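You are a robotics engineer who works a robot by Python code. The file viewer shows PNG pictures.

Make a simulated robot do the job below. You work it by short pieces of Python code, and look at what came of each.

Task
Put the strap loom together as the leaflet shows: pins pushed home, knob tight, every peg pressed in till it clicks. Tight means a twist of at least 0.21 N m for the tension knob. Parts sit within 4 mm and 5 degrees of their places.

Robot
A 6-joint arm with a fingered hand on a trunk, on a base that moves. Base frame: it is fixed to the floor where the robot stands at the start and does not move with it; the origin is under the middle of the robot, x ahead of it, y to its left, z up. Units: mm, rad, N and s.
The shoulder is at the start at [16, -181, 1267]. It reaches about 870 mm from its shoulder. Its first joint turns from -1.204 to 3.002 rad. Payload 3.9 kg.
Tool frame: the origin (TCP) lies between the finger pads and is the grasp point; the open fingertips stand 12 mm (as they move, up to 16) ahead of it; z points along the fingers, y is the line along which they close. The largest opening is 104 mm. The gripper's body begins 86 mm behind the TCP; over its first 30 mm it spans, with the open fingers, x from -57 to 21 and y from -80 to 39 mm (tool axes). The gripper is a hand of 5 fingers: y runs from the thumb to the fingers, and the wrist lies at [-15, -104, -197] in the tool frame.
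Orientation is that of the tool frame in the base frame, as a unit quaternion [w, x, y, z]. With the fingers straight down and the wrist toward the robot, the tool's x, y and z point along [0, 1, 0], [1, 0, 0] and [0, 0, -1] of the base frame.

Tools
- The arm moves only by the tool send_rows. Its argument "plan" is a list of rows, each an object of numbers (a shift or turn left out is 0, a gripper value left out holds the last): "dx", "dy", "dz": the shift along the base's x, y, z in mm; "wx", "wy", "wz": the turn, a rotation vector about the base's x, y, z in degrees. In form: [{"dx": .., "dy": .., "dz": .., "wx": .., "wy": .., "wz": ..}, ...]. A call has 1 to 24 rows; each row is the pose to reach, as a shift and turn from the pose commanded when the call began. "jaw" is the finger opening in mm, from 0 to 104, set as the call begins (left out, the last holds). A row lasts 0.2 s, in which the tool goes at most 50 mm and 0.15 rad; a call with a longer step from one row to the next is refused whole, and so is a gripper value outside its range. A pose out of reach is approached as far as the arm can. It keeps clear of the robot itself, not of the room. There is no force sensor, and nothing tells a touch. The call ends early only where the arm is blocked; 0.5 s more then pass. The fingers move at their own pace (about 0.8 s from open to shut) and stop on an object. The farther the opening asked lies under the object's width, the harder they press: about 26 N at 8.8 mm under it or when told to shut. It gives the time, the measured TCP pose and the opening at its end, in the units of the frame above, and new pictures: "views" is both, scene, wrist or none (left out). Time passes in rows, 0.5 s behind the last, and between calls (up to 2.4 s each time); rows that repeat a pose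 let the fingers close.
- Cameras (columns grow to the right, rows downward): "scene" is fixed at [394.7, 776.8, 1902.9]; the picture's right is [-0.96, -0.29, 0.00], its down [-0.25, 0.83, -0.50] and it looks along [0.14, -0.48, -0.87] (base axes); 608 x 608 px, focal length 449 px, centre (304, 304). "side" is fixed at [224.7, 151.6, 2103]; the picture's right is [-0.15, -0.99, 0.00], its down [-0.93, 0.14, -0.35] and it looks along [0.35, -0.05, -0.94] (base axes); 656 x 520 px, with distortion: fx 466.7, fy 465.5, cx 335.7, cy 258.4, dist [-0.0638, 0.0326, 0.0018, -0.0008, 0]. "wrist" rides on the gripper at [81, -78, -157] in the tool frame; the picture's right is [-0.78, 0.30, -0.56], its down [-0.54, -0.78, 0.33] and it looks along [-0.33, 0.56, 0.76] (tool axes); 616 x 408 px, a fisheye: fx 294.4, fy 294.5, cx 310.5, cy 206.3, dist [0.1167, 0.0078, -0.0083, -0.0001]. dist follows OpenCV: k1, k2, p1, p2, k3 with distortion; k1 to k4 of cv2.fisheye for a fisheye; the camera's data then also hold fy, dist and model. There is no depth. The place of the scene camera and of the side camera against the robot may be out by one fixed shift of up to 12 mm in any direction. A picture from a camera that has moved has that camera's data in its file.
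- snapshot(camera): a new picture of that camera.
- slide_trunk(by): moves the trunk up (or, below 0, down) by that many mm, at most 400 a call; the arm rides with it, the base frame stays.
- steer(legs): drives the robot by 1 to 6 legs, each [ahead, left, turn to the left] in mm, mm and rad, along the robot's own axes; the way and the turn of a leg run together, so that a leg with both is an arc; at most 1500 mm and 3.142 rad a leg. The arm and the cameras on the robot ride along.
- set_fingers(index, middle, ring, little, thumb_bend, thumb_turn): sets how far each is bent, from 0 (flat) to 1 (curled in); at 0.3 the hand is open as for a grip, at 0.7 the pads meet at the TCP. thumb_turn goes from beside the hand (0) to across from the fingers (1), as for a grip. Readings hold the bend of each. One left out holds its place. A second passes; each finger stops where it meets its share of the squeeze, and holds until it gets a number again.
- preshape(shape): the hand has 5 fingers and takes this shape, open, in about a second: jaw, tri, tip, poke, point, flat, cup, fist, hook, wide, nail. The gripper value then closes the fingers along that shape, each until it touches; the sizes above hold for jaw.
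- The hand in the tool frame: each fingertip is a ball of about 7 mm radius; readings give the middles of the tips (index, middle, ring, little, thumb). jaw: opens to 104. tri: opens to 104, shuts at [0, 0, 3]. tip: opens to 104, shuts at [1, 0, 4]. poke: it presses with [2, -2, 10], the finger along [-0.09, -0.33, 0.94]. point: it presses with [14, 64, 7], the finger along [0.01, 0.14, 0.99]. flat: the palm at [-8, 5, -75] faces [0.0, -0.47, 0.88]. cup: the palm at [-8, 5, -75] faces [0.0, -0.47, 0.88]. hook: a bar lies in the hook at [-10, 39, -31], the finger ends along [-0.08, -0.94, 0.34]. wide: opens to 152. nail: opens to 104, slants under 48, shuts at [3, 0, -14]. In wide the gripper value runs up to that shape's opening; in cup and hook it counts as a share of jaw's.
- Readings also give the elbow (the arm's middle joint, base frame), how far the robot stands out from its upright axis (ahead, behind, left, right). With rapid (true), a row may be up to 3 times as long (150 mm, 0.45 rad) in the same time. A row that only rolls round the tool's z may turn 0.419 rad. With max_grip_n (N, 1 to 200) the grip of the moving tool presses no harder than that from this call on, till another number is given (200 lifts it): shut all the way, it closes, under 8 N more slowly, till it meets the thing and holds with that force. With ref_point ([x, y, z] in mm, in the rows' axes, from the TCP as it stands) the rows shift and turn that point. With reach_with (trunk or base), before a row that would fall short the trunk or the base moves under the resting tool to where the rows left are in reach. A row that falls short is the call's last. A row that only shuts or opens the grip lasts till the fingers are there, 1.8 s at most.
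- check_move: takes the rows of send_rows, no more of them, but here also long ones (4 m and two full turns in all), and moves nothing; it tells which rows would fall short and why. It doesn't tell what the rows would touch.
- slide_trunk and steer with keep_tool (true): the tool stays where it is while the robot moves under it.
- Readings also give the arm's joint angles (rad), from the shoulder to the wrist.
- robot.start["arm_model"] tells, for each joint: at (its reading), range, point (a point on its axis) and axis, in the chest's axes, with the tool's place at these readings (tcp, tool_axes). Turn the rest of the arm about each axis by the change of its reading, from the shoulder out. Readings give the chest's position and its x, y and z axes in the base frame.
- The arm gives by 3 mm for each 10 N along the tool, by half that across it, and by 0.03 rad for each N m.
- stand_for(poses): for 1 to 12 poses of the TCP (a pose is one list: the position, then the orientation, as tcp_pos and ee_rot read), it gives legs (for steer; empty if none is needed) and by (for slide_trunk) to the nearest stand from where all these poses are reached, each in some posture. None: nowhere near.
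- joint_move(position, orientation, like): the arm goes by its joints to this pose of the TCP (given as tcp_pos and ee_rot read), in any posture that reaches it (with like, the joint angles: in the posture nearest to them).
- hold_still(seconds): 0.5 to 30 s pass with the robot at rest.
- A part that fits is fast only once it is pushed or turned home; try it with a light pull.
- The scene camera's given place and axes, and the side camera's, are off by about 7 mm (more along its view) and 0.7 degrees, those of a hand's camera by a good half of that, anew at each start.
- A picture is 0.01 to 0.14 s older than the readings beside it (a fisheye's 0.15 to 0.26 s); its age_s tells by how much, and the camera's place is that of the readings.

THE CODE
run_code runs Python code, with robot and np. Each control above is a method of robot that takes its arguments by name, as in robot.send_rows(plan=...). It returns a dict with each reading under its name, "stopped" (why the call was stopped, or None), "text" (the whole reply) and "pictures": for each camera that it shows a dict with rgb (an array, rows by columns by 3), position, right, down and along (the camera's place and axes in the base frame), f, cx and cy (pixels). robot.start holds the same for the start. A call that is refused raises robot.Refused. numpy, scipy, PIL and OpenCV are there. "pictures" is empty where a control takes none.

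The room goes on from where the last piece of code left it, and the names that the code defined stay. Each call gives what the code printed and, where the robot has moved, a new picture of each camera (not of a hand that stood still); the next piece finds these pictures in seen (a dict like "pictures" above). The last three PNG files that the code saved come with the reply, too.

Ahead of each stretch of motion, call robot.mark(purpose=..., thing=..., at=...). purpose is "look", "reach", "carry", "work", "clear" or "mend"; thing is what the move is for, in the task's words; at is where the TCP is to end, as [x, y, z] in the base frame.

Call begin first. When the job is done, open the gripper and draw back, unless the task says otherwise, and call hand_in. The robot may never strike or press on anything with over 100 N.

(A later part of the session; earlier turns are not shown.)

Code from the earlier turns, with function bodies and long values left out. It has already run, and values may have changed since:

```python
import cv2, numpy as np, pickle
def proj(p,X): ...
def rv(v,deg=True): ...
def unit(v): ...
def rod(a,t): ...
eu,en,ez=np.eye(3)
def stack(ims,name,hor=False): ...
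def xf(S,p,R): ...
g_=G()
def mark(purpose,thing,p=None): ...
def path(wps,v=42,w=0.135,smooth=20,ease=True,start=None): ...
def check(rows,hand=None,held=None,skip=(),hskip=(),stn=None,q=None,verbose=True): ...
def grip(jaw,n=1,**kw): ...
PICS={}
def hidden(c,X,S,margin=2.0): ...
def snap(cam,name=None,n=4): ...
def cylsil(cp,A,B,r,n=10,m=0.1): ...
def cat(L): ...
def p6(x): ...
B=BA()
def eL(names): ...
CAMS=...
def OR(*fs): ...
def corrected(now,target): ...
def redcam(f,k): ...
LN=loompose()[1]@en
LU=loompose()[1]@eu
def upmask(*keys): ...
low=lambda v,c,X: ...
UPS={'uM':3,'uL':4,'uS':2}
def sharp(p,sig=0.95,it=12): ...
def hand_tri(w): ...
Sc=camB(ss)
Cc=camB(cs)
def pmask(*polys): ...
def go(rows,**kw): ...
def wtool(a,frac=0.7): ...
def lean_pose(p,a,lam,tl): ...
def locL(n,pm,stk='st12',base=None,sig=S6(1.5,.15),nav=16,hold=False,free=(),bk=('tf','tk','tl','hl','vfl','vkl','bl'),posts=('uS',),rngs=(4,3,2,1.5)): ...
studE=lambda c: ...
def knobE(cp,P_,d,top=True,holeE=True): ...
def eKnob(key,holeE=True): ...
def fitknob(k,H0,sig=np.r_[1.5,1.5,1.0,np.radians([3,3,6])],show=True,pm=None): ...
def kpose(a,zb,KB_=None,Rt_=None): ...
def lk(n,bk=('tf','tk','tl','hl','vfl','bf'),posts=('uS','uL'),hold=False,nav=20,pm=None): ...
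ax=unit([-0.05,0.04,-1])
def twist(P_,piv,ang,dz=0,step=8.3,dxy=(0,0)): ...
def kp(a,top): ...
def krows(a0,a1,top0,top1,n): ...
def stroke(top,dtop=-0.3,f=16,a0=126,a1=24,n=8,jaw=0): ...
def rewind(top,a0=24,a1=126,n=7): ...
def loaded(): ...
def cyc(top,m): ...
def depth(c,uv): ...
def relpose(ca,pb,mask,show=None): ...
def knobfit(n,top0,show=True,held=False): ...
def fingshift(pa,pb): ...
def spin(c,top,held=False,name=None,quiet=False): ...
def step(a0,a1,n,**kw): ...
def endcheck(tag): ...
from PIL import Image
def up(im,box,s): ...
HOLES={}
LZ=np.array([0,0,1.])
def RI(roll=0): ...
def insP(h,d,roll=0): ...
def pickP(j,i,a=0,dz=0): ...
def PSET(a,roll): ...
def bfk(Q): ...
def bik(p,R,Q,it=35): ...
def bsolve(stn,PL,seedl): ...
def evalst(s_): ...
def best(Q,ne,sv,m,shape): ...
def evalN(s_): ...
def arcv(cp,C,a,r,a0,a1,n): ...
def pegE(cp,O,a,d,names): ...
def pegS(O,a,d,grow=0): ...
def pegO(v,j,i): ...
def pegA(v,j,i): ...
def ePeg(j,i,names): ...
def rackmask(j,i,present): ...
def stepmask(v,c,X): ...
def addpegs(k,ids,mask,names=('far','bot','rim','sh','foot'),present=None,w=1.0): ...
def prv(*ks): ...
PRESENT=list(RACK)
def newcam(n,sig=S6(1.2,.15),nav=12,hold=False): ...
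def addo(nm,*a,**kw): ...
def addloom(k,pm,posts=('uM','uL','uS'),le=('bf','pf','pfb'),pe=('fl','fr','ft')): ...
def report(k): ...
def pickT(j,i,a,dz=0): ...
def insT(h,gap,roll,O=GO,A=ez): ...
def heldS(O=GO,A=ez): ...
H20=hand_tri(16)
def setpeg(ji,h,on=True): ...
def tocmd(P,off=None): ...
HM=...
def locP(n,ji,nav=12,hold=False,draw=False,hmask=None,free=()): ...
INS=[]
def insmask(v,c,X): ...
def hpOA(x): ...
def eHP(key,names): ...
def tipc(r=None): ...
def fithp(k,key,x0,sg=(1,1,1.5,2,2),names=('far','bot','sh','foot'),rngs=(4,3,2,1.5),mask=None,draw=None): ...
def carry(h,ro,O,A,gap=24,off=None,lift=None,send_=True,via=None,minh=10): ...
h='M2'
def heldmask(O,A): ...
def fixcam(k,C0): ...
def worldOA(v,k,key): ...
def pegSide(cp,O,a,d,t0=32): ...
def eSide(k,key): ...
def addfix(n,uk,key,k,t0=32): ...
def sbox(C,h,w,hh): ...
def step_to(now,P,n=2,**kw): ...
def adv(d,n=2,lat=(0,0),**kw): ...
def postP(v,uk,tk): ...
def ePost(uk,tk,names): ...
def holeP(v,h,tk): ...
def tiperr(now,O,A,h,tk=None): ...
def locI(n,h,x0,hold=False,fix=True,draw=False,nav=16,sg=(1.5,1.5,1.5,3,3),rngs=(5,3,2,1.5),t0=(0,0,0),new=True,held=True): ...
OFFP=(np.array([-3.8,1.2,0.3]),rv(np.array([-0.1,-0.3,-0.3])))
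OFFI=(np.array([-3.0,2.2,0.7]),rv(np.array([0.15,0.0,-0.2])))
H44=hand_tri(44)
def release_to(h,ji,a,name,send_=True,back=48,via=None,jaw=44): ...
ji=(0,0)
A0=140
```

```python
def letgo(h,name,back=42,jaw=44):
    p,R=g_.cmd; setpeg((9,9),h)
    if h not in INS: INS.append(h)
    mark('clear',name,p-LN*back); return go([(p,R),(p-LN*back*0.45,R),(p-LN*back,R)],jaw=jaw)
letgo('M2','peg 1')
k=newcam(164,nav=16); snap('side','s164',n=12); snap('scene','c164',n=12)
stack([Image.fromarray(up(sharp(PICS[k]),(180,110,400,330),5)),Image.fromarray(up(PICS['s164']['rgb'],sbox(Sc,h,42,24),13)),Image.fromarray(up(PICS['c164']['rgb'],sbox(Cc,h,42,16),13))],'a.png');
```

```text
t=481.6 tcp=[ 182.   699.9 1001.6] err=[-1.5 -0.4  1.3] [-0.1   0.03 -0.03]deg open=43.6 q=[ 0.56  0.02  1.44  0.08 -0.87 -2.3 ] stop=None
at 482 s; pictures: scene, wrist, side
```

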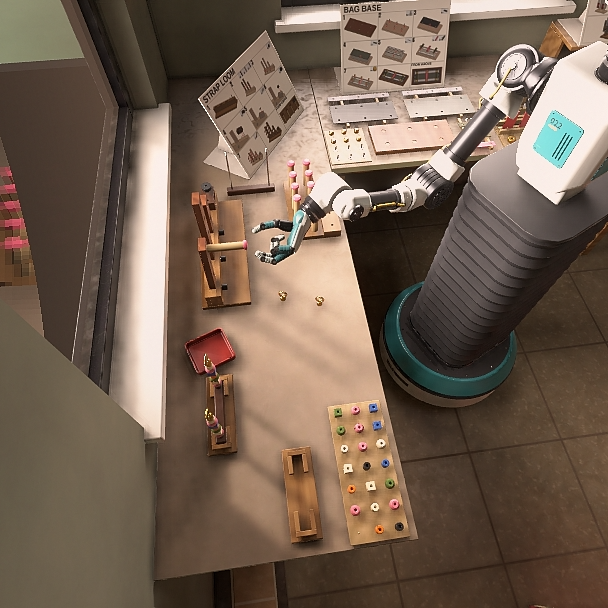

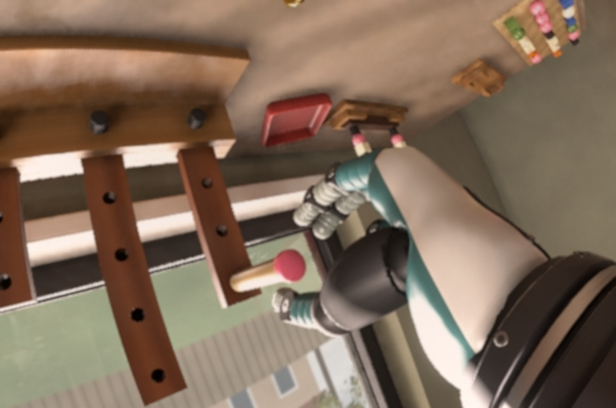

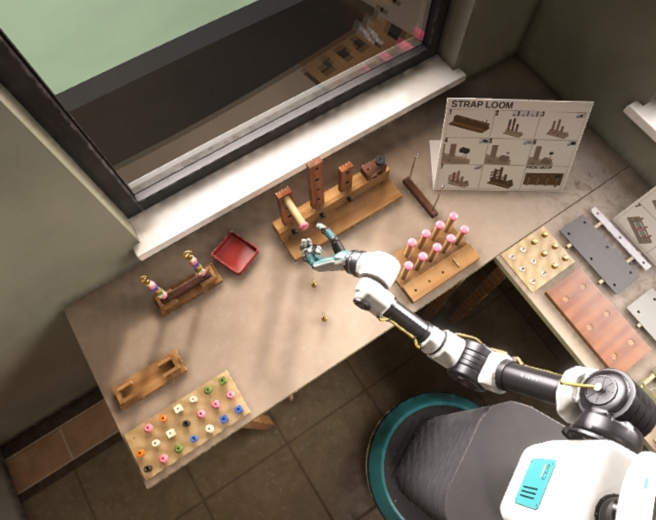

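```python
src='''
def postP(v,uk,tk):
    P=p6(v[uk]); t=np.r_[v[tk],0,0][:5]; R=rod(LU,-t[0]/200)@rod(LN,t[1]/200)@rod(ez,np.radians(t[3])); c=P[0]+P[1]@np.array([0,0,25.]); return c+R@(P[0]-c)+LN*t[2]+LU*t[4],R@P[1]
def inOA(v,h,tk,key):
    if h=='B': H,Rp=HOLES['B'],np.array([LU,LN,LZ]).T
    else: H=holeP(v,h,tk)[0]; Rp=postP(v,'u'+h[0],tk)[1]
    g,a,b=v[key]; A=Rp@unit([np.tan(np.radians(a)),1,np.tan(np.radians(b))]); return H-A*(g+v['pg'][3]),A
def seatfit(n,hs,new=False,draw=None,hand=None,pmk=None,fix=True,verbose=False):
    """lean of all three posts, and the gap and tilt of the pegs hs in them"""
    k=newcam(n,nav=16) if new else 'w%d'%n
    if new and fix: snap('side','s%d'%n,n=12); snap('scene','c%d'%n,n=12)
    hand=H44 if hand is None else hand; pm0=pmk or pmask(HM); TK={}
    for uk in UPS: TK[uk]='t%d%s'%(n,uk[1]); B.par(TK[uk],LEAN[uk],[2,1,.2,.5,.3]); B.m[TK[uk]][:]=0
    tkh=lambda h:TK.get('u'+h[0]); key=lambda h:'ip%d%s'%(n,h)
    for h in INS: B.par(key(h),[0,0,0],[2,1,1])
    def pegm(but=None,mg=2):
        def f(v,c,X):
            m=np.zeros(len(X),bool)
            for h in INS:
                if h!=but: m|=hidden(c,X,pegS(*inOA(v,h,tkh(h),key(h)),v['pg']),mg)
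            return m
        return f
    pm=OR(pm0,pegm()); names=addloom(k,pm,posts=[])
    for uk in UPS: names+=[addo(k+'T'+uk,CAMS[k],ePost(uk,TK[uk],['fl','fr','ft']),OR(pm,low)),addo(k+'U'+uk,redcam(CAMS[k],k),ePost(uk,TK[uk],['h*']),pm)]
    fr=['d'+k]+list(TK.values()); B.solve(fr,only=names,rngs=(4,3,2),verbose=False)
    eI=lambda h,nm:lambda v,c:cat(pegE(c['position'],*inOA(v,h,tkh(h),key(h)),v['pg'],nm))
    for h in hs: names.append(addo(k+'I'+h,CAMS[k],eI(h,('far','bot','sh','foot')),OR(pm0,pegm(h))))
    fr+=[key(h) for h in hs]; B.solve([key(h) for h in hs],only=[k+'I'+h for h in hs],rngs=(4,3,2),verbose=False)
    if fix:
        armS=np.vstack([xf(hand,*CAMS[k](B.v)['tcpc']),g_.stn.arm(g_.q)]); hm_=lambda v,c,X:hidden(c,X,armS,6)
        def eJ(h):
            def f(v,c):
                O,A=inOA(v,h,tkh(h),key(h)); d=v['pg']; cp=c['position']
                return cat(cylsil(cp,O+A*12,O+A*88,d[2],10,0.04)+[arcv(cp,O+A*d[1],A,d[0],-55,55,5)])
            return f
        for pre,C0 in(('s',Sc),('c',Cc)):
            q=pre+str(n); cf=fixcam(q,C0); fr.append('o'+q); B.sg['o'+q][:]=0.12
            for uk in UPS: names.append(addo(q+'T'+uk,cf,ePost(uk,TK[uk],['fl','fr','ft','bt','elt','ert'] if pre=='s' else ['ft','bt','elt','ert']),OR(hm_,low,pegm(mg=4))))
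            for h in hs: names.append(addo(q+'I'+h,cf,eJ(h),OR(hm_,pegm(h,3)),w=0.4 if pre=='s' else 1))
    B.solve(fr,only=names,rngs=(2,1.5,1.5),verbose=verbose)
    for uk in UPS: LEAN[uk]=B.v[TK[uk]].copy(); print(uk,'lean',LEAN[uk].round(2),end='; ')
    print()
    for h in hs: print(h,'gap, tilt u, z',B.v[key(h)].round(2),'+-',B.sd[key(h)].round(2))
    if draw:
        h=hs[-1]; ims=[B.draw([q for q in names if q.startswith(k)],draw,4)]
        if fix: ims+=[B.draw([q for q in names if q.startswith('s')],sbox(Sc,h,42,24),13),B.draw([q for q in names if q.startswith('c')],sbox(Cc,h,42,16),13)]
        stack(ims,'a.png')
    return CAMS[k](B.v)['tcpc']
'''
open('peg4.py','w').write(src); exec(src)
LEAN={uk:np.zeros(5) for uk in UPS}; LEAN['uM'][:2]=(-2.5,1.5)
now=seatfit(164,['M2'],draw=(70,130,345,340),verbose=True)
```

```text
w164L:78/0.25 w164TuM:48/0.06 w164UuM:32/0.16 w164TuL:65/0.07 w164UuL:62/0.16 w164TuS:18/0.20 w164UuS:8/0.16 w164IM2:41/0.12 s164TuM:45/0.10 s164TuL:79/0.15 s164TuS:51/0.15 s164IM2:22/0.46 c164TuM:24/0.10 c164TuL:24/0.11 c164TuS:22/0.13 c164IM2:24/0.11
uM lean [-2.79 -0.26 -0.06 -0.42 -0.04]; uL lean [ 0.13 -0.43  0.01 -0.12  0.15]; uS lean [ 0.29  0.06  0.02 -0.04 -0.15]; 
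M2 gap, tilt u, z [ 2.16  1.25 -2.53] +- [0.56 0.42 0.18]
at 482 s; pictures: a.png
```

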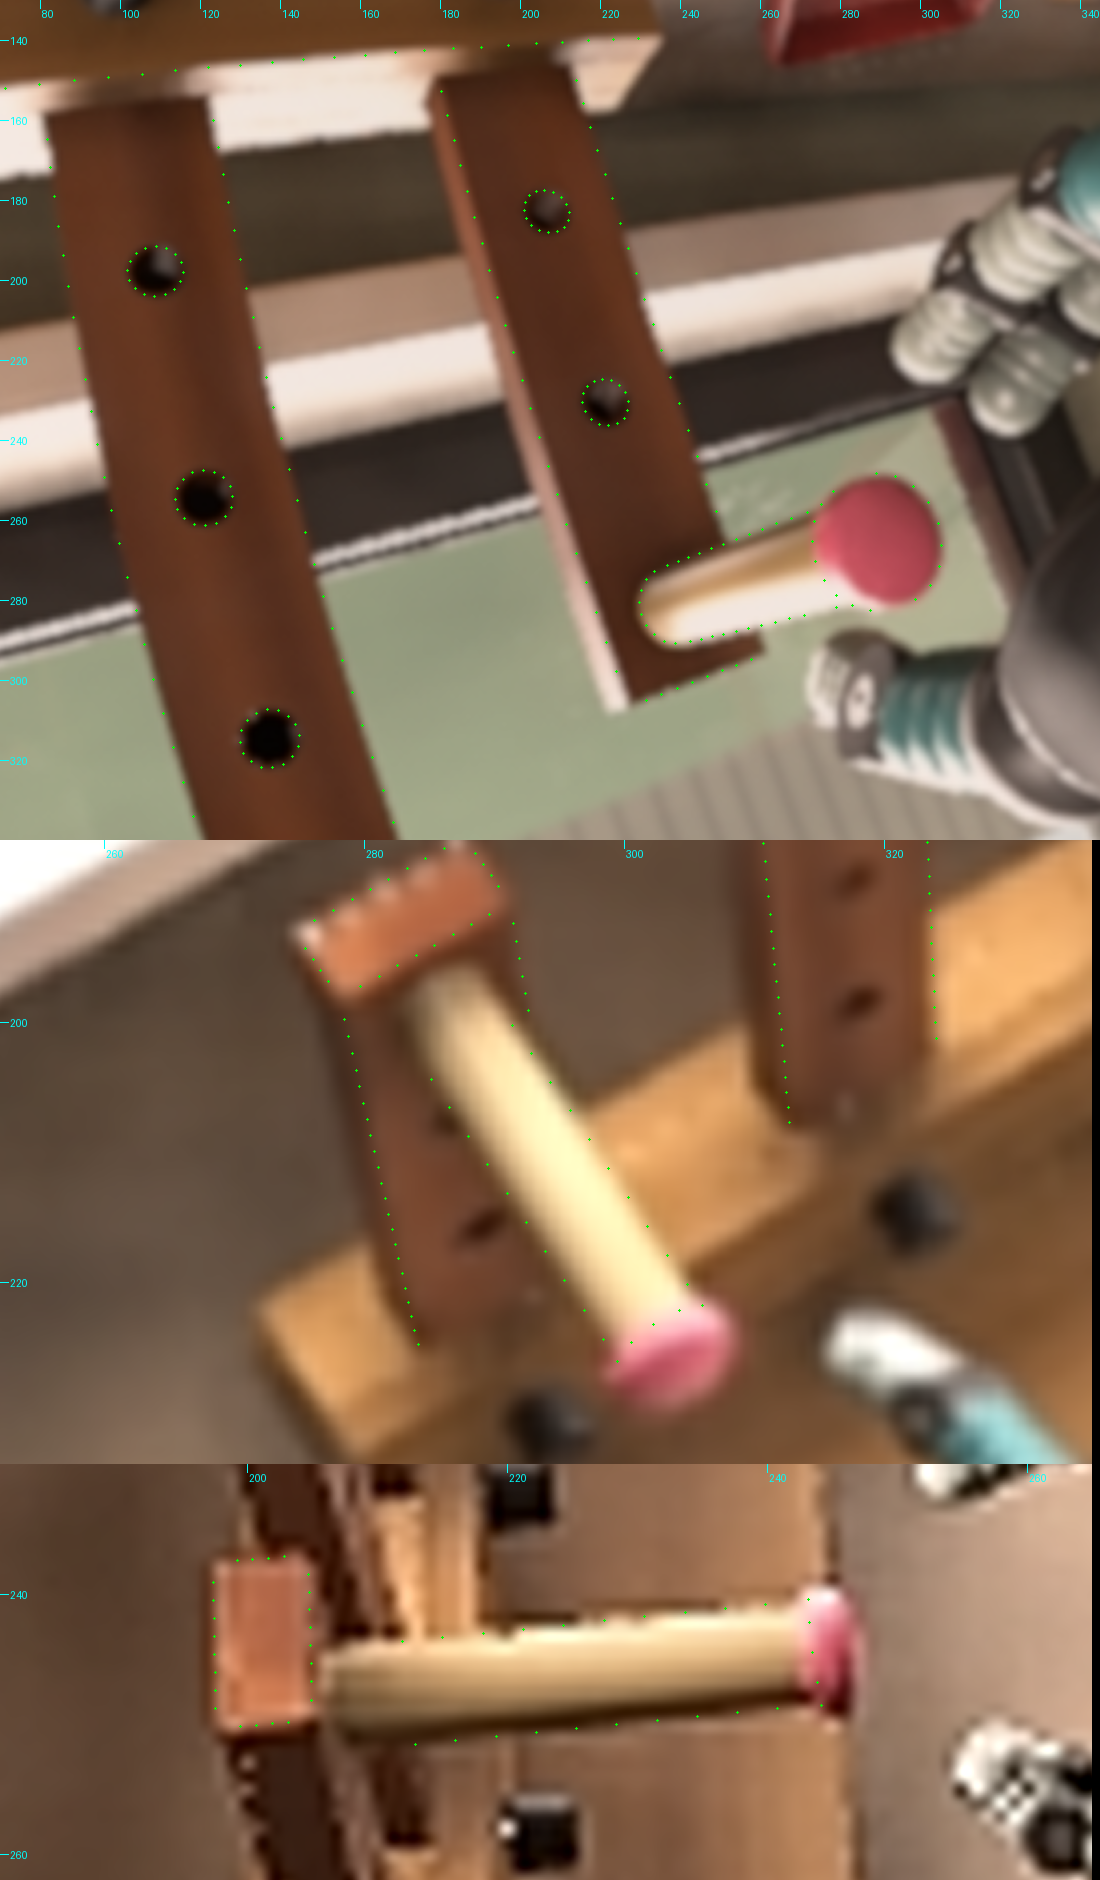

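```python
from scipy.ndimage import map_coordinates
def prof(im,C,P0,ns,offs):
    out=0
    for o in offs:
        uv=proj(C,P0+o+ns[:,None]*LN); out=out+np.stack([map_coordinates((im[...,i]/255.)**2.0,[uv[:,1],uv[:,0]],order=3) for i in range(3)],1)
    return out/len(offs)
import matplotlib; matplotlib.use('Agg'); import matplotlib.pyplot as plt
fig,ax=plt.subplots(3,1,figsize=(13,13)); ns=np.arange(-115,30,0.25)
for n in(157,160,161,162,163,164):
    im=PICS['c%d'%n]['rgb'].astype(float); H=HOLES['M2']
    t=prof(im,Cc,H+ez*19.8,ns,[LU*d for d in(-12,-6,0,6,12)])[:,0]; g=np.gradient(t); 
    def edge(g,lo,hi):
        m=(ns>lo)&(ns<hi); i=np.argmax(np.where(m,g,-9)); w=np.clip(g[i-10:i+11],0,None); return (ns[i-10:i+11]*w).sum()/w.sum()
    f,b=edge(g,-8,8),edge(-g,12,26)
    p=prof(im,Cc,H+ez*8,ns,[LU*d for d in(-3,0,3)]); pk=np.clip(p[:,2]-p[:,1]+0.0,-1,1); ch=np.sqrt(p[:,0])-np.sqrt(p[:,1]); m=(ns>-112)&(ns<-85) if n>157 else (ns>-115)&(ns<-100)
    w=np.clip(ch-0.16,0,None)*m; hc=(w*ns).sum()/w.sum()
    print(n,'post front %.2f back %.2f mid %.2f head %.2f  mid-head %.2f'%(f,b,(f+b)/2,hc,(f+b)/2-hc))
    ax[0].plot(ns,t,label=str(n)); ax[1].plot(ns-(f+b)/2+9,ch); ax[2].plot(ns-(f+b)/2+9,p[:,1])
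ax[0].legend(); ax[0].set_xlim(-20,30); ax[1].set_xlim(-118,-80); ax[2].set_xlim(-25,10); [a.grid() for a in ax]; plt.tight_layout(); plt.savefig('a.png',dpi=75); plt.close()
Image.fromarray(np.vstack([up(PICS['c%d'%n]['rgb'],(190,232,260,256),18) for n in(161,162,163,164)])).save('b.png')
```

```text
Traceback (most recent call last):
  File "code343", line 8, in <module>
    import matplotlib; matplotlib.use('Agg'); import matplotlib.pyplot as plt
    ^^^^^^^^^^^^^^^^^
ModuleNotFoundError: No module named 'matplotlib'
at 482 s; pictures: none, as the robot has not moved
```

```python
ns=np.arange(-125,30,0.25)
def edge(g,lo,hi,w_=10):
    m=(ns>lo)&(ns<hi); i=np.argmax(np.where(m,g,-9)); w=np.clip(g[i-w_:i+w_+1],0,None); return (ns[i-w_:i+w_+1]*w).sum()/w.sum()
for n in(157,158,159,160,161,162,163,164):
    im=PICS['c%d'%n]['rgb'].astype(float); H=HOLES['M2']
    t=prof(im,Cc,H+ez*19.8,ns,[LU*d for d in(-12,-6,0,6,12)])[:,0]; g=np.gradient(t)
    f,b=edge(g,-8,8),edge(-g,12,26)
    p=prof(im,Cc,H+ez*8,ns,[LU*d for d in(-3,0,3)]); ch=np.sqrt(np.abs(p[:,0]))-np.sqrt(np.abs(p[:,1])); m=(ns>-120)&(ns<-82)
    w=np.clip(ch-0.16,0,None)*m; hc=(w*ns).sum()/w.sum(); he=edge(-np.gradient(ch),hc,hc+8); lean=(f+b)/2-9
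    print(n,'post front %.2f back %.2f lean %.2f head %.2f, its underside %.2f;  face-head %.2f  face-underside %.2f'%(f,b,lean,hc,he,lean*0.9-hc,lean*0.9-he))
Image.fromarray(np.vstack([up(PICS['c%d'%n]['rgb'],(190,232,260,256),18) for n in(161,162,163,164)])).save('b.png')
```

```text
157 post front 0.19 back 17.08 lean -0.36 head -108.30, its underside -104.82;  face-head 107.98  face-underside 104.50
158 post front 3.46 back 22.45 lean 3.96 head -101.12, its underside -97.48;  face-head 104.68  face-underside 101.04
159 post front 3.69 back 22.44 lean 4.06 head -101.24, its underside -96.88;  face-head 104.89  face-underside 100.54
160 post front 4.34 back 22.16 lean 4.25 head -96.32, its underside -92.58;  face-head 100.14  face-underside 96.41
161 post front 4.75 back 22.38 lean 4.56 head -95.02, its underside -91.61;  face-head 99.13  face-underside 95.72
162 post front 5.55 back 22.42 lean 4.98 head -91.46, its underside -87.41;  face-head 95.95  face-underside 91.90
163 post front -2.83 back 14.90 lean -2.96 head -99.69, its underside -95.01;  face-head 97.02  face-underside 92.34
164 post front -1.99 back 14.95 lean -2.52 head -100.69, its underside -97.01;  face-head 98.42  face-underside 94.74
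at 482 s; pictures: b.png
```

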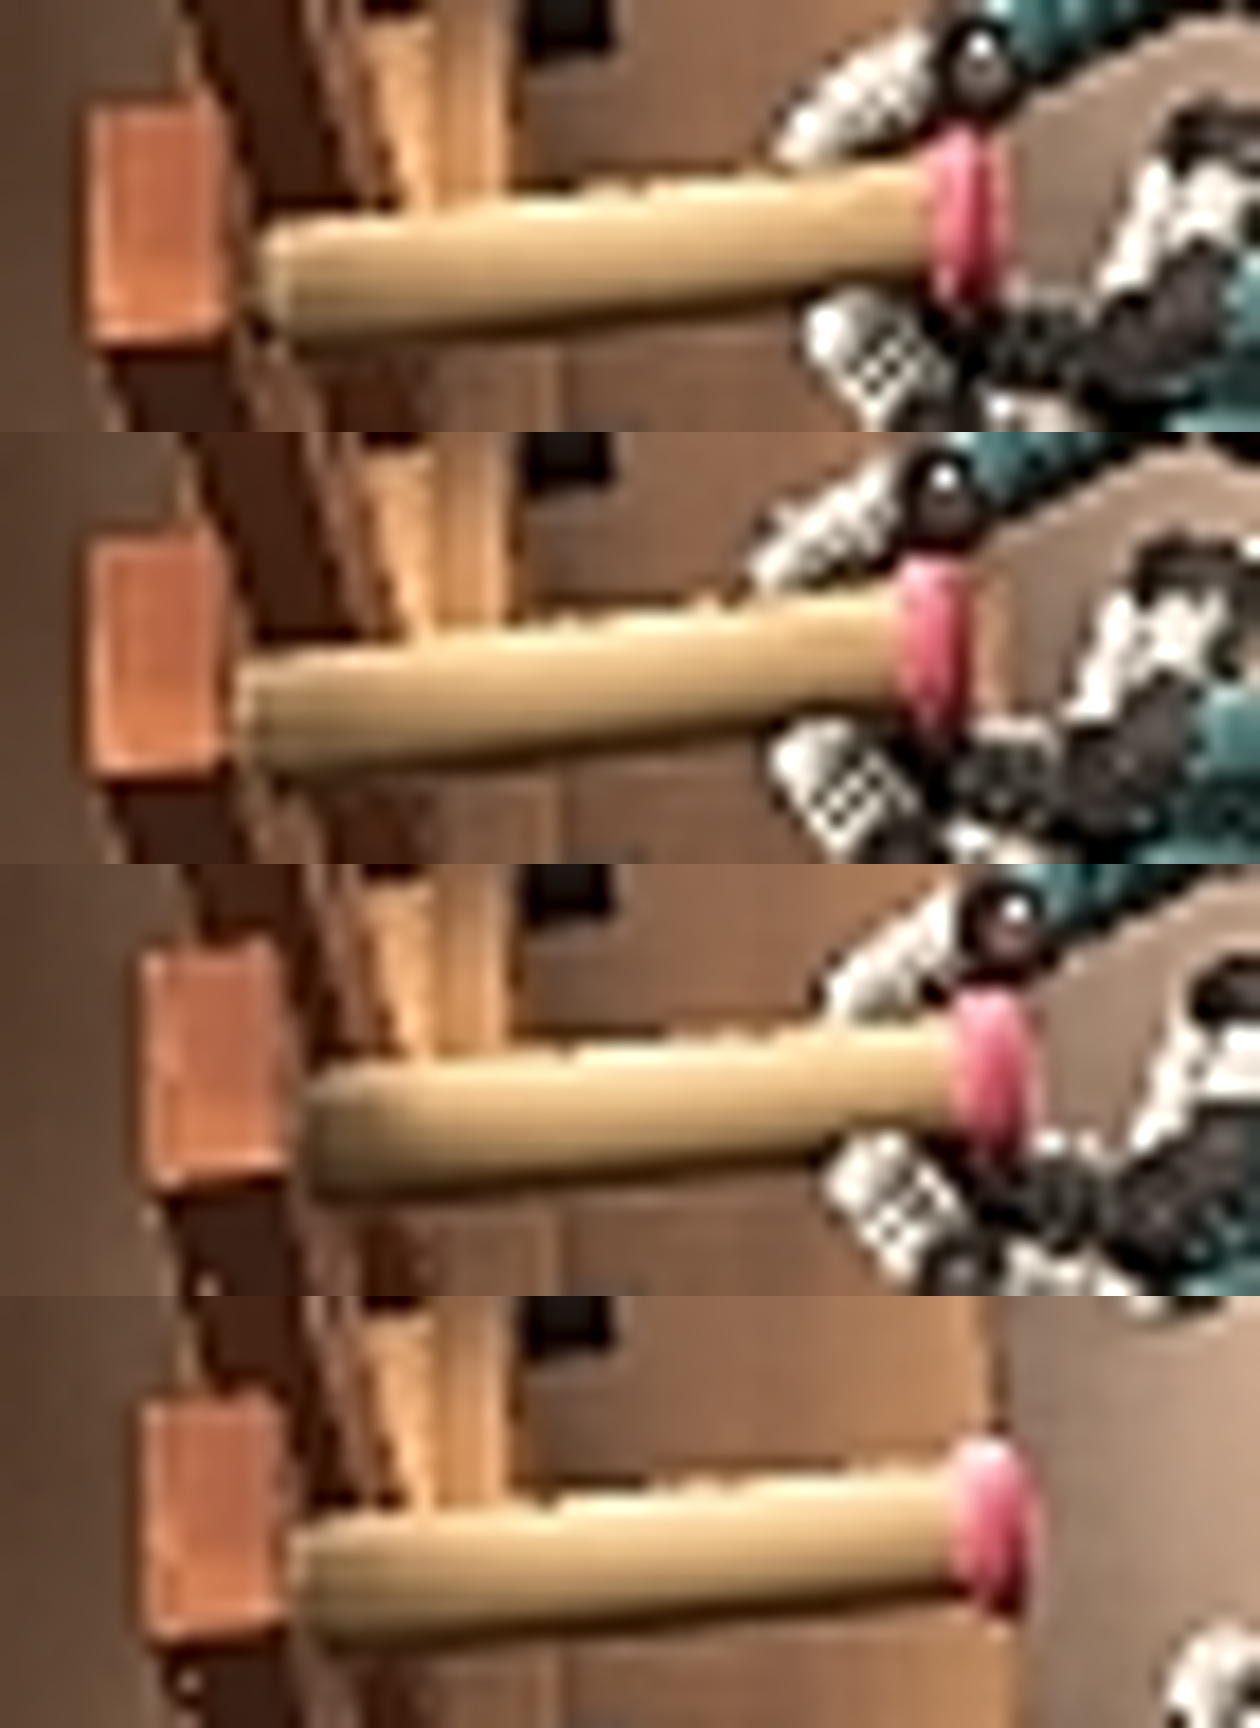

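```python
def reach(ji,a,name,send_=True,via=None,first=12,jaw=None,hand=None,minc=2.5):
    """from behind a seated peg, down around the next one in the rack"""
    p,R=g_.cmd; setpeg(ji,None)
    wp=([(p-LN*first,R)] if first else [])+(via or [])+[tocmd(pickT(*ji,a,75),OFFP),tocmd(pickT(*ji,a,0),OFFP)]
    rows=path(wp,smooth=22,w=0.145,v=40); rows=rows[:-1]+[tocmd(pickT(*ji,a,6),OFFP),rows[-1]] if np.linalg.norm(rows[-2][0]-rows[-1][0])>16 else rows
    tr=[(p_+OFFP[0],R_) for p_,R_ in rows]; c=check(tr,H44 if hand is None else hand); T=pickT(*ji,a)[0]
    print('end',[(p_-T).round(0).tolist() for p_,_ in tr[-4:-1]])
    ok=c['e']<1 and c['sv'].max()<-20 and c['marg']>0.08 and c['hand'][0]>minc and c['arm'][0]>25
    if not send_: return rows
    if not ok: raise RuntimeError('plan not sent')
    mark('reach',name,rows[-1][0]); go(rows,**({} if jaw is None else {'jaw':jaw})); return rows
ji=(0,0); A0=140
reach(ji,A0,'peg 2')
def addloom(k,pm,posts=('uM','uL','uS'),le=('bf','pf','pfb'),pe=('fl','fr','ft')):
    names=[]
    if le: names.append(addo(k+'L',CAMS[k],eL(list(le)),OR(pm,*upmask(*UPS))))
    for uk in posts:
        tk='lean%s%s'%(k,uk); B.par(tk,LEAN[uk],[1]*5)
        names.append(addo(k+uk[1].lower(),CAMS[k],ePost(uk,tk,list(pe)),OR(pm,low))); names.append(addo(k+{'L':'x','M':'y','S':'z'}[uk[1]],redcam(CAMS[k],k),ePost(uk,tk,['h*']),pm))
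    return names
c,now,names=locP(165,ji,nav=16)
Image.fromarray(up(sharp(PICS['w165']),(330,0,560,150),6)).save('a.png')
```

```text
rows=18 ikerr=0.0 marg=0.30 sv=-96..-60 dq=0.17 arm=(135.9, 'pgh02', 17) hand=(12.0, 'pgh01', 30, 17) held=(1000000000.0,) qend=[ 0.1   0.73  1.83  0.92 -1.21 -0.25]
end [[-1.0, 1.0, 58.0], [-0.0, 0.0, 19.0], [0.0, 0.0, 6.0]]
t=485.4 tcp=[376.8 520.9 880.4] err=[0.2 0.8 0.7] [-0.07 -0.05  0.25]deg open=43.6 q=[ 0.09  0.74  1.85  0.93 -1.21 -0.24] stop=None
w165p00:48/0.22 w165p11:4/0.33 w165p01:31/0.18 w165p12:50/0.27 w165p02:29/0.24 w165p13:0/-1.00 w165L:42/0.14 w165m:48/0.08 w165y:32/0.13 w165l:61/0.09 w165x:64/0.16 w165s:16/0.16 w165z:15/0.31 w165O:24/0.17
w165 [373.5 521.2 887. ] -cmd [-3.08  1.11  7.32] [-0.09 -0.11  0.09] sd [0.07 0.09 0.16]
peg in tool [ 0.1   0.93 -8.98] [-0.11 -0.15]
at 485 s; pictures: scene, wrist, side, a.png
```

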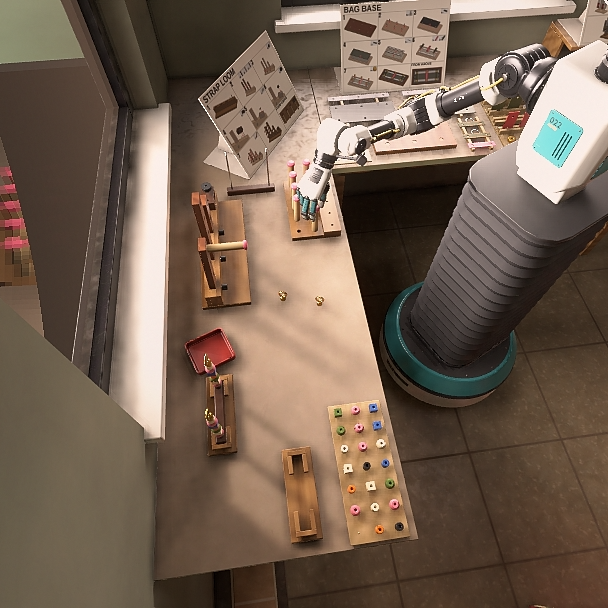

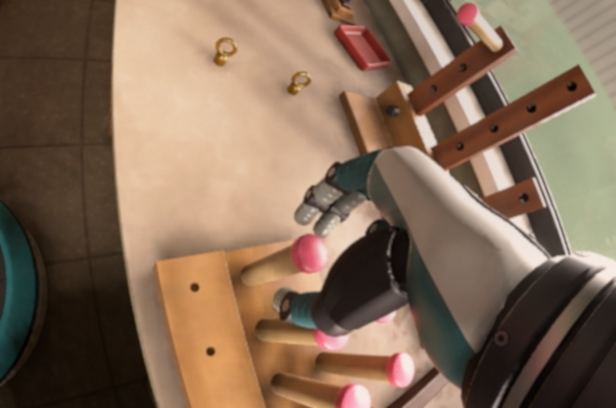

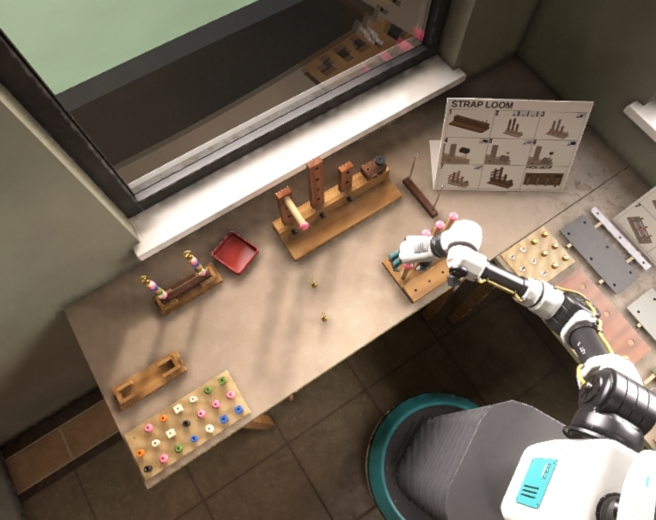

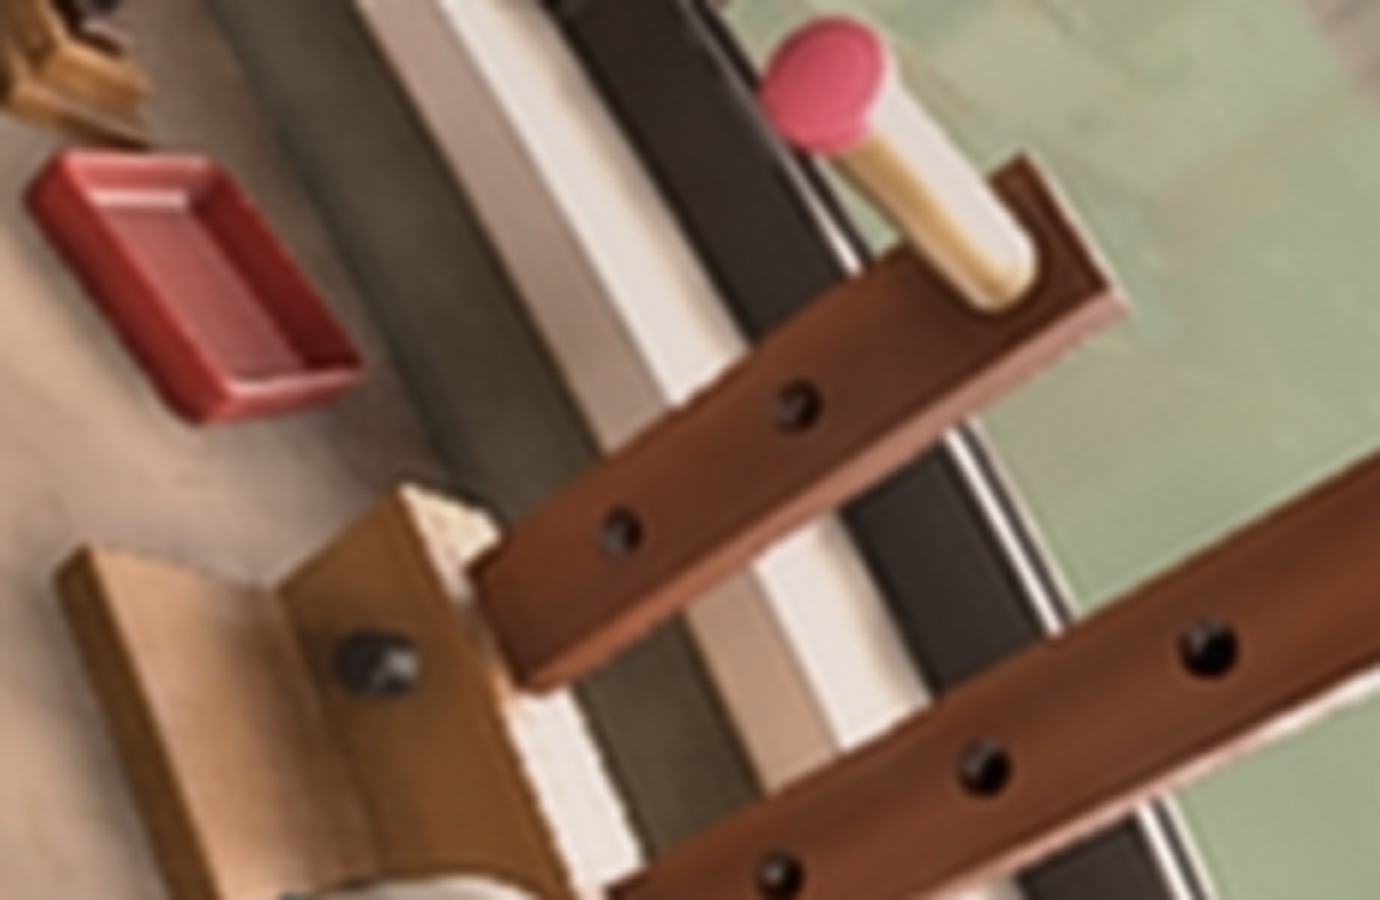

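```python
c,now,names=locP(166,ji,nav=16,hold=True)
snap('side','s166',n=12); snap('scene','c166',n=12)
now2=seatfit(166,['M2'],draw=(380,0,560,130),verbose=True)
```

```text
w166p00:45/0.23 w166p11:4/0.08 w166p01:30/0.14 w166p12:51/0.29 w166p02:26/0.28 w166p13:0/-1.00 w166L:41/0.14 w166m:49/0.09 w166y:32/0.15 w166l:61/0.09 w166x:64/0.17 w166s:16/0.16 w166z:14/0.37 w166O:24/0.25
w166 [373.1 521.2 882.2] -cmd [-3.42  1.05  2.49] [-0.04 -0.13  0.1 ] sd [0.07 0.09 0.16]
peg in tool [ -0.16   0.73 -13.81] [-0.06 -0.17]
w166L:42/0.16 w166TuM:48/0.06 w166UuM:32/0.09 w166TuL:61/0.11 w166UuL:64/0.20 w166TuS:16/0.13 w166UuS:15/0.29 w166IM2:42/0.22 s166TuM:44/0.13 s166TuL:76/0.16 s166TuS:51/0.16 s166IM2:22/0.47 c166TuM:23/0.07 c166TuL:24/0.13 c166TuS:22/0.19 c166IM2:24/0.11
uM lean [-2.76 -0.38 -0.05 -0.31 -0.07]; uL lean [ 0.23 -0.31  0.03 -0.29  0.04]; uS lean [0.27 0.31 0.01 0.15 0.01]; 
M2 gap, tilt u, z [ 1.6   1.05 -2.33] +- [0.61 0.45 0.23]
at 486 s; pictures: scene, wrist, side, a.png
```

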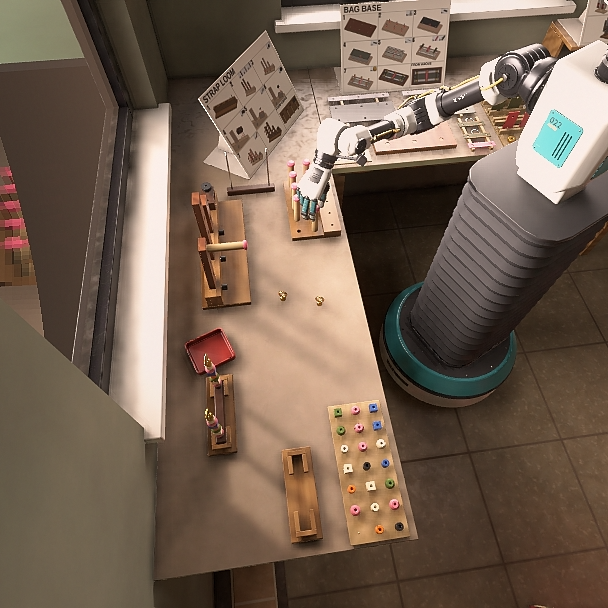

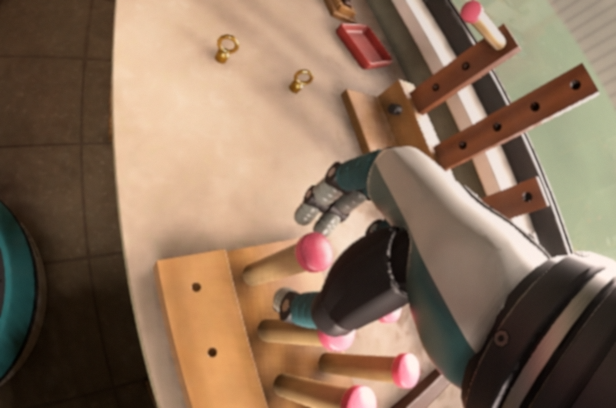

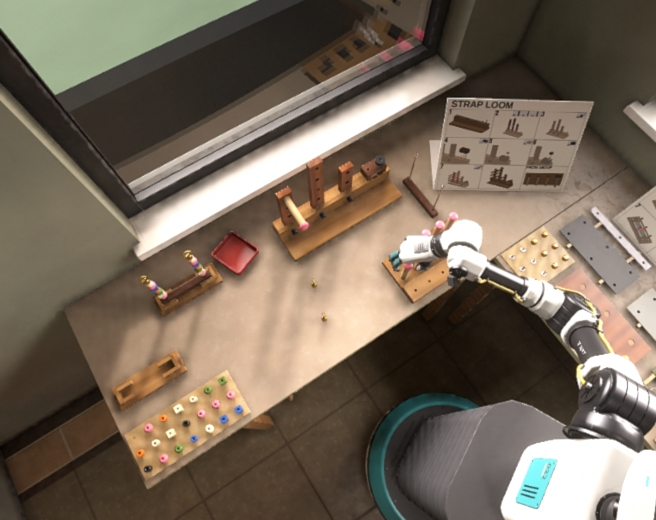

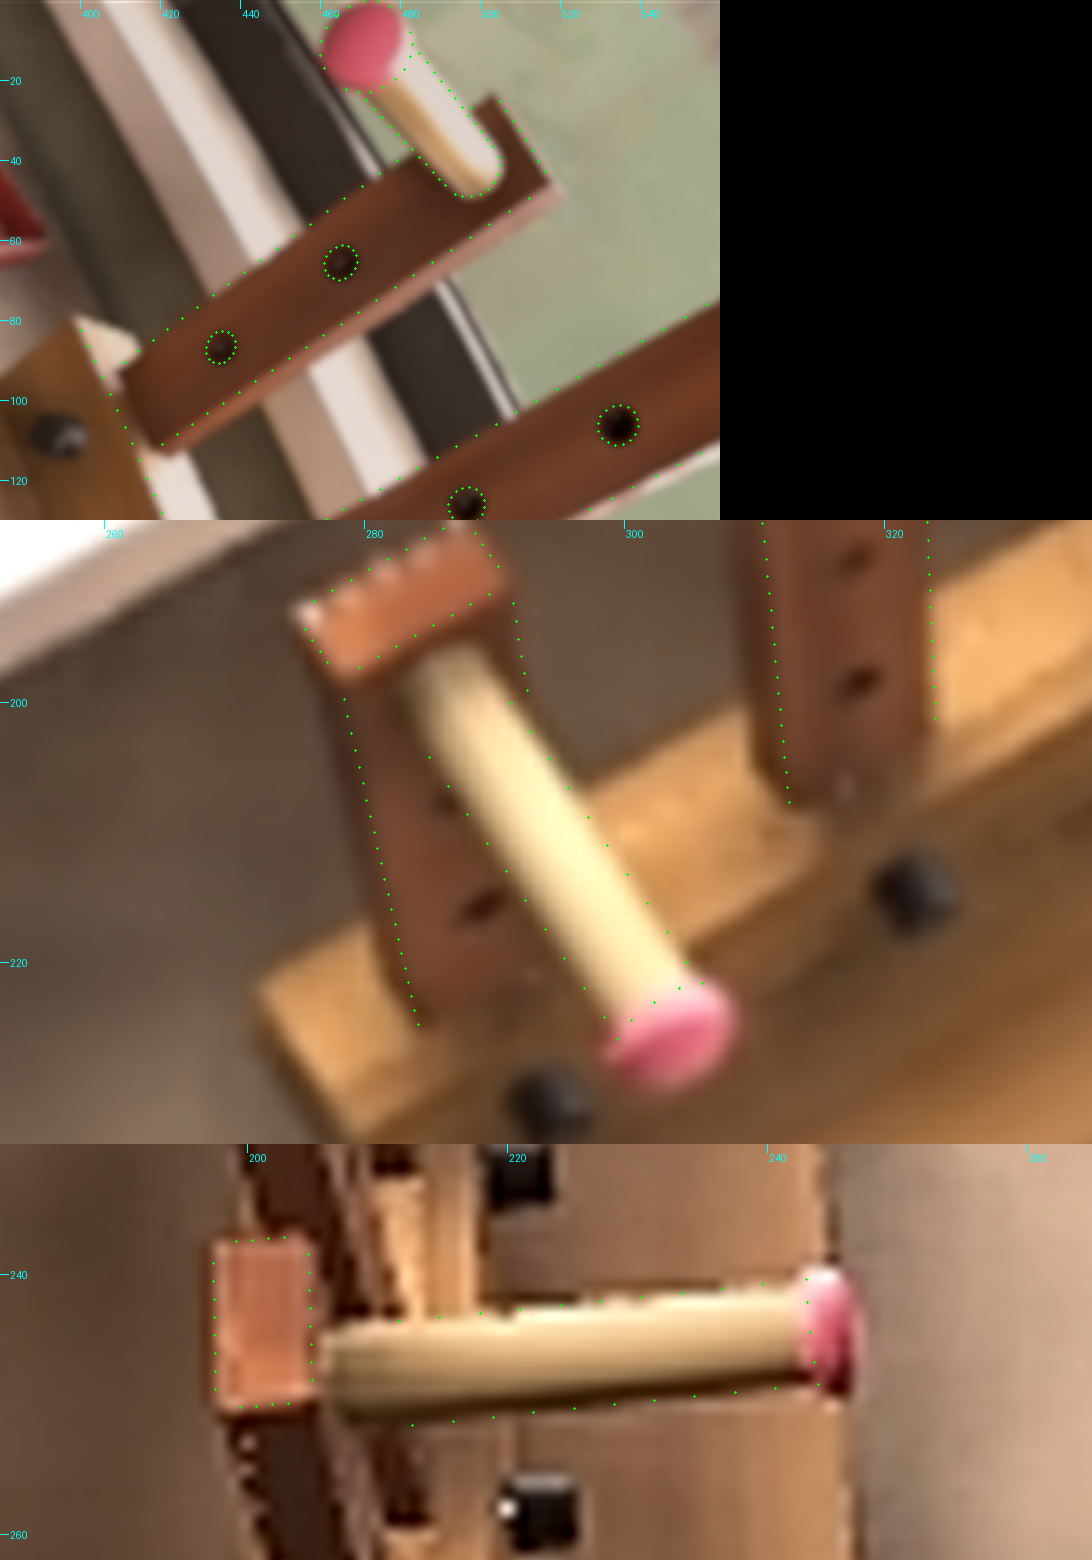

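```python
GO=np.array([1.3,0.3,-17.])
def takepeg(now,ji,a,**kw):
    T=corrected(now,(pegO(B.v,*ji)-now[1]@GO,now[1])); print('shift',(T[0]-g_.cmd[0]).round(1))
    if np.linalg.norm(T[0]-g_.cmd[0])<1.0: T=g_.cmd; r=go([T],jaw=0,**kw)
    else: r=go([T,T],jaw=0,**kw)
    print(np.round(r['fingertips'],1)[[0,1,4]].tolist(),tipc()[0].round(1)); return r
takepeg(now,ji,A0)
k=newcam(167,hold=True); O,A=fithp(k,'h167',np.r_[GO,0,0],draw='a.png'); print(g_.r['fingertips'])
```

```text
shift [ 0.6  1.4 -3.2]
t=486.8 tcp=[377.9 522.7 876.9] err=[0.8 1.2 0.4] [ 0.02 -0.11  0.25]deg open=23.5 q=[ 0.09  0.74  1.83  0.92 -1.2  -0.26] stop=None
[[9.2, 19.3, 3.8], [-9.2, 18.0, 4.5], [0.1, -18.5, 3.5]] [1.2 1.2]
w167H:35/0.10
h167 [  1.75   0.64 -17.5   -0.15   0.16] +- [0.46 0.49 0.78 0.24 0.23]
shoulder [ 1.5   0.92 80.89] axis at tips [1.69 0.7 ] tips [2.07 0.51] 16.12
[[8.5, 15.3, 4.4], [-8.6, 12.6, 4.2], [-25.6, -7.2, -56.2], [-37.6, -8.0, -61.4], [0.2, -15.5, 2.2]]
at 487 s; pictures: scene, wrist, side, a.png
```

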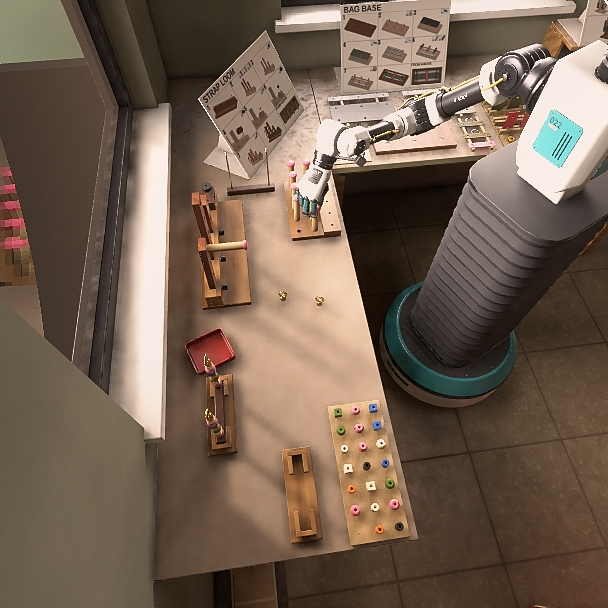

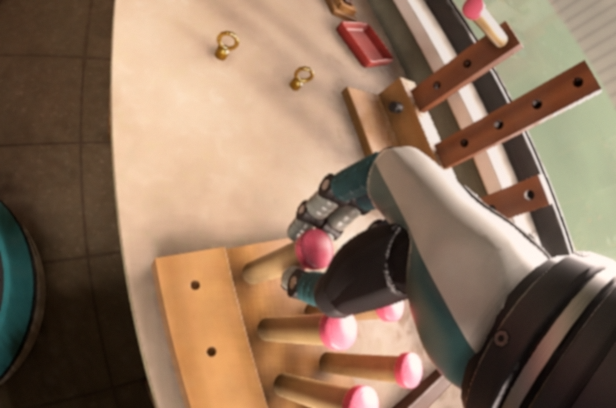

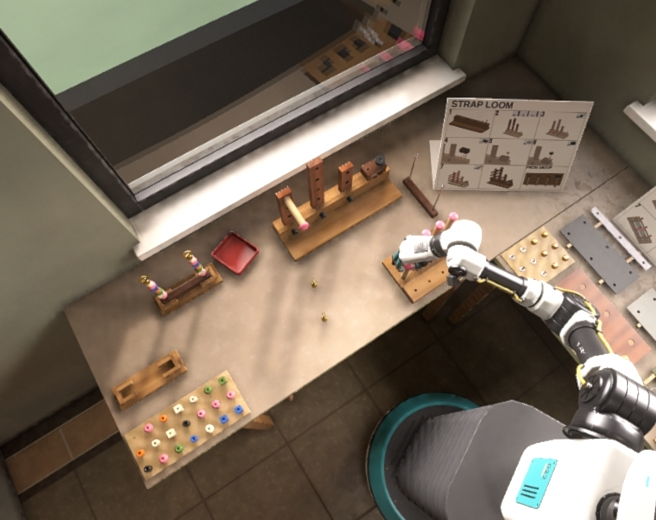

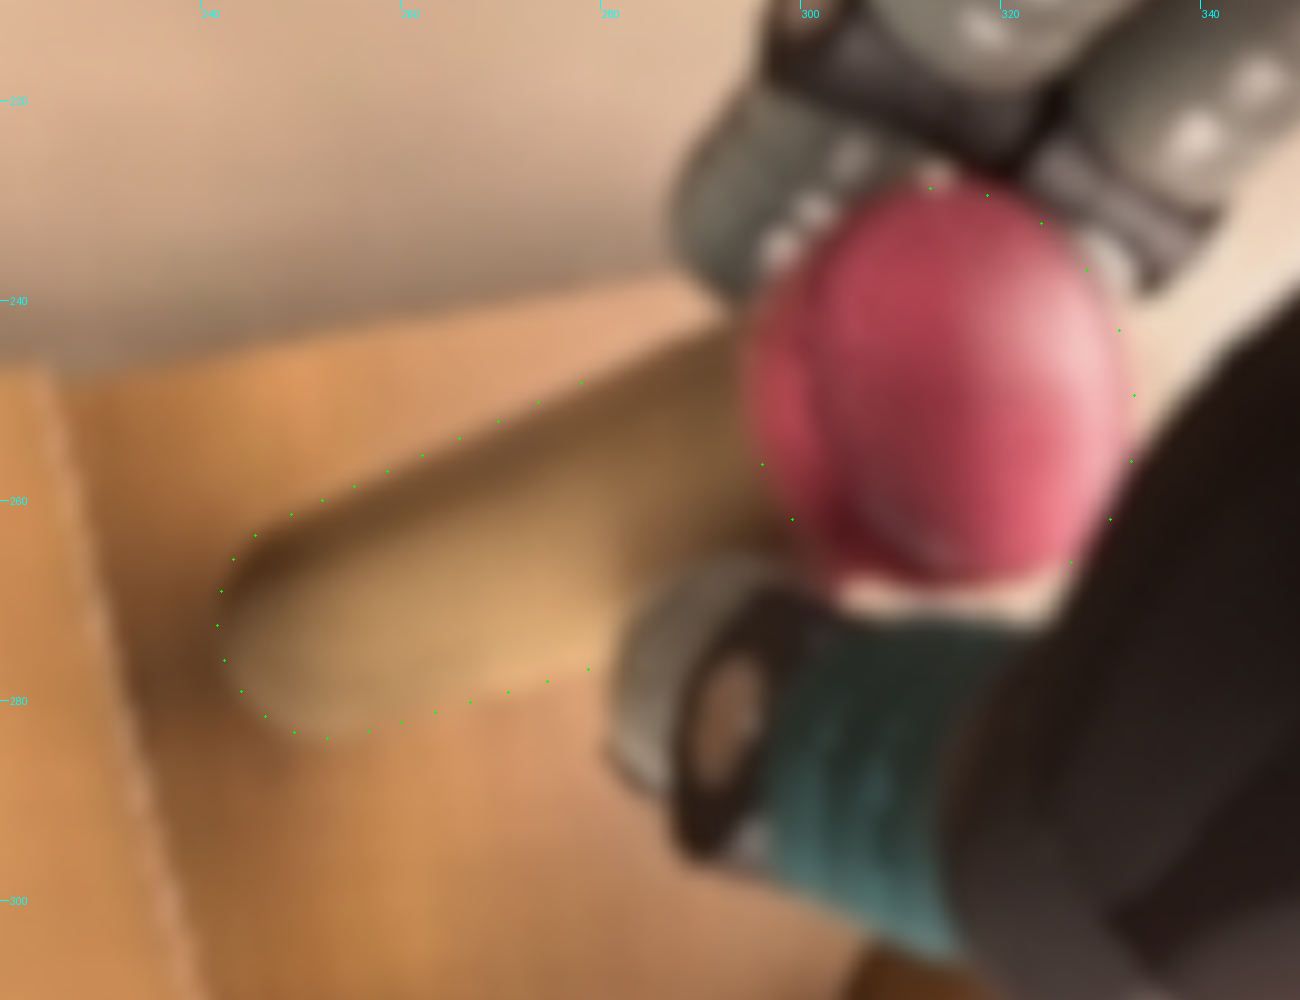

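```python
def carry(h,ro,name,O=None,A=ez,gap=22,send_=True,via=None,minh=8,up_=42,wait=True):
    O=GO*[0,0,1] if O is None else O; p,R=g_.cmd; first=([(p,R)] if wait else [])+[(p+ez*4,R),(p+ez*14,R)]
    wp=[(p+ez*up_,R)]+(via or [])+[tocmd(insT(h,70,ro,O,A),OFFI),tocmd(insT(h,gap,ro,O,A),OFFI)]
    rows=first+path(wp,smooth=26,w=0.145,v=44,start=first[-1],ease=False); rows=rows[:-1]+[tocmd(insT(h,gap+7,ro,O,A),OFFI),rows[-1]] if np.linalg.norm(rows[-2][0]-rows[-1][0])>18 else rows
    d=OFFP[0]; c=check(rows,H20,verbose=False); dn=path([(p_+d,R_) for p_,R_ in rows[len(first):-1]],smooth=0,v=12,w=0.04,ease=False,start=(first[-1][0]+d,R))
    c2=check(dn,H20,heldS(O,A),verbose=False); print('rows',len(rows),'marg %.2f sv %.0f'%(c['marg'],c['sv'].max()),'arm',c['arm'],'hand',c2['hand'],'held',check(dn[3:],H20,heldS(O,A),verbose=False)['held'])
    ok=c['e']<1 and c['sv'].max()<-20 and c['marg']>0.08 and c2['hand'][0]>minh and check(dn[3:],H20,heldS(O,A),verbose=False)['held'][0]>7 and c['arm'][0]>25
    if send_ and ok: mark('carry',name,rows[-1][0]); r=go(rows,jaw=0); print(np.round(r['fingertips'],1)[[0,1,4]].tolist())
    elif send_: raise RuntimeError('plan not sent')
    return rows
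PRESENT.remove(ji); h='M1'
rows=carry(h,135,'peg 2',send_=False)
print([((p-g_.cmd[0]).round(0).tolist()) for p,R in rows[:7]])
```

```text
rows 20 marg 0.23 sv -63 arm (132.4, 'pgh02', 0) hand (22.1, 'pgh01', 32, 0) held (13.3, 'upM', 50)
[[0.0, 0.0, 0.0], [0.0, 0.0, 4.0], [0.0, 0.0, 14.0], [-10.0, 8.0, 42.0], [-23.0, 18.0, 45.0], [-36.0, 29.0, 47.0], [-50.0, 39.0, 49.0]]
at 487 s; pictures: none, as the robot has not moved
```

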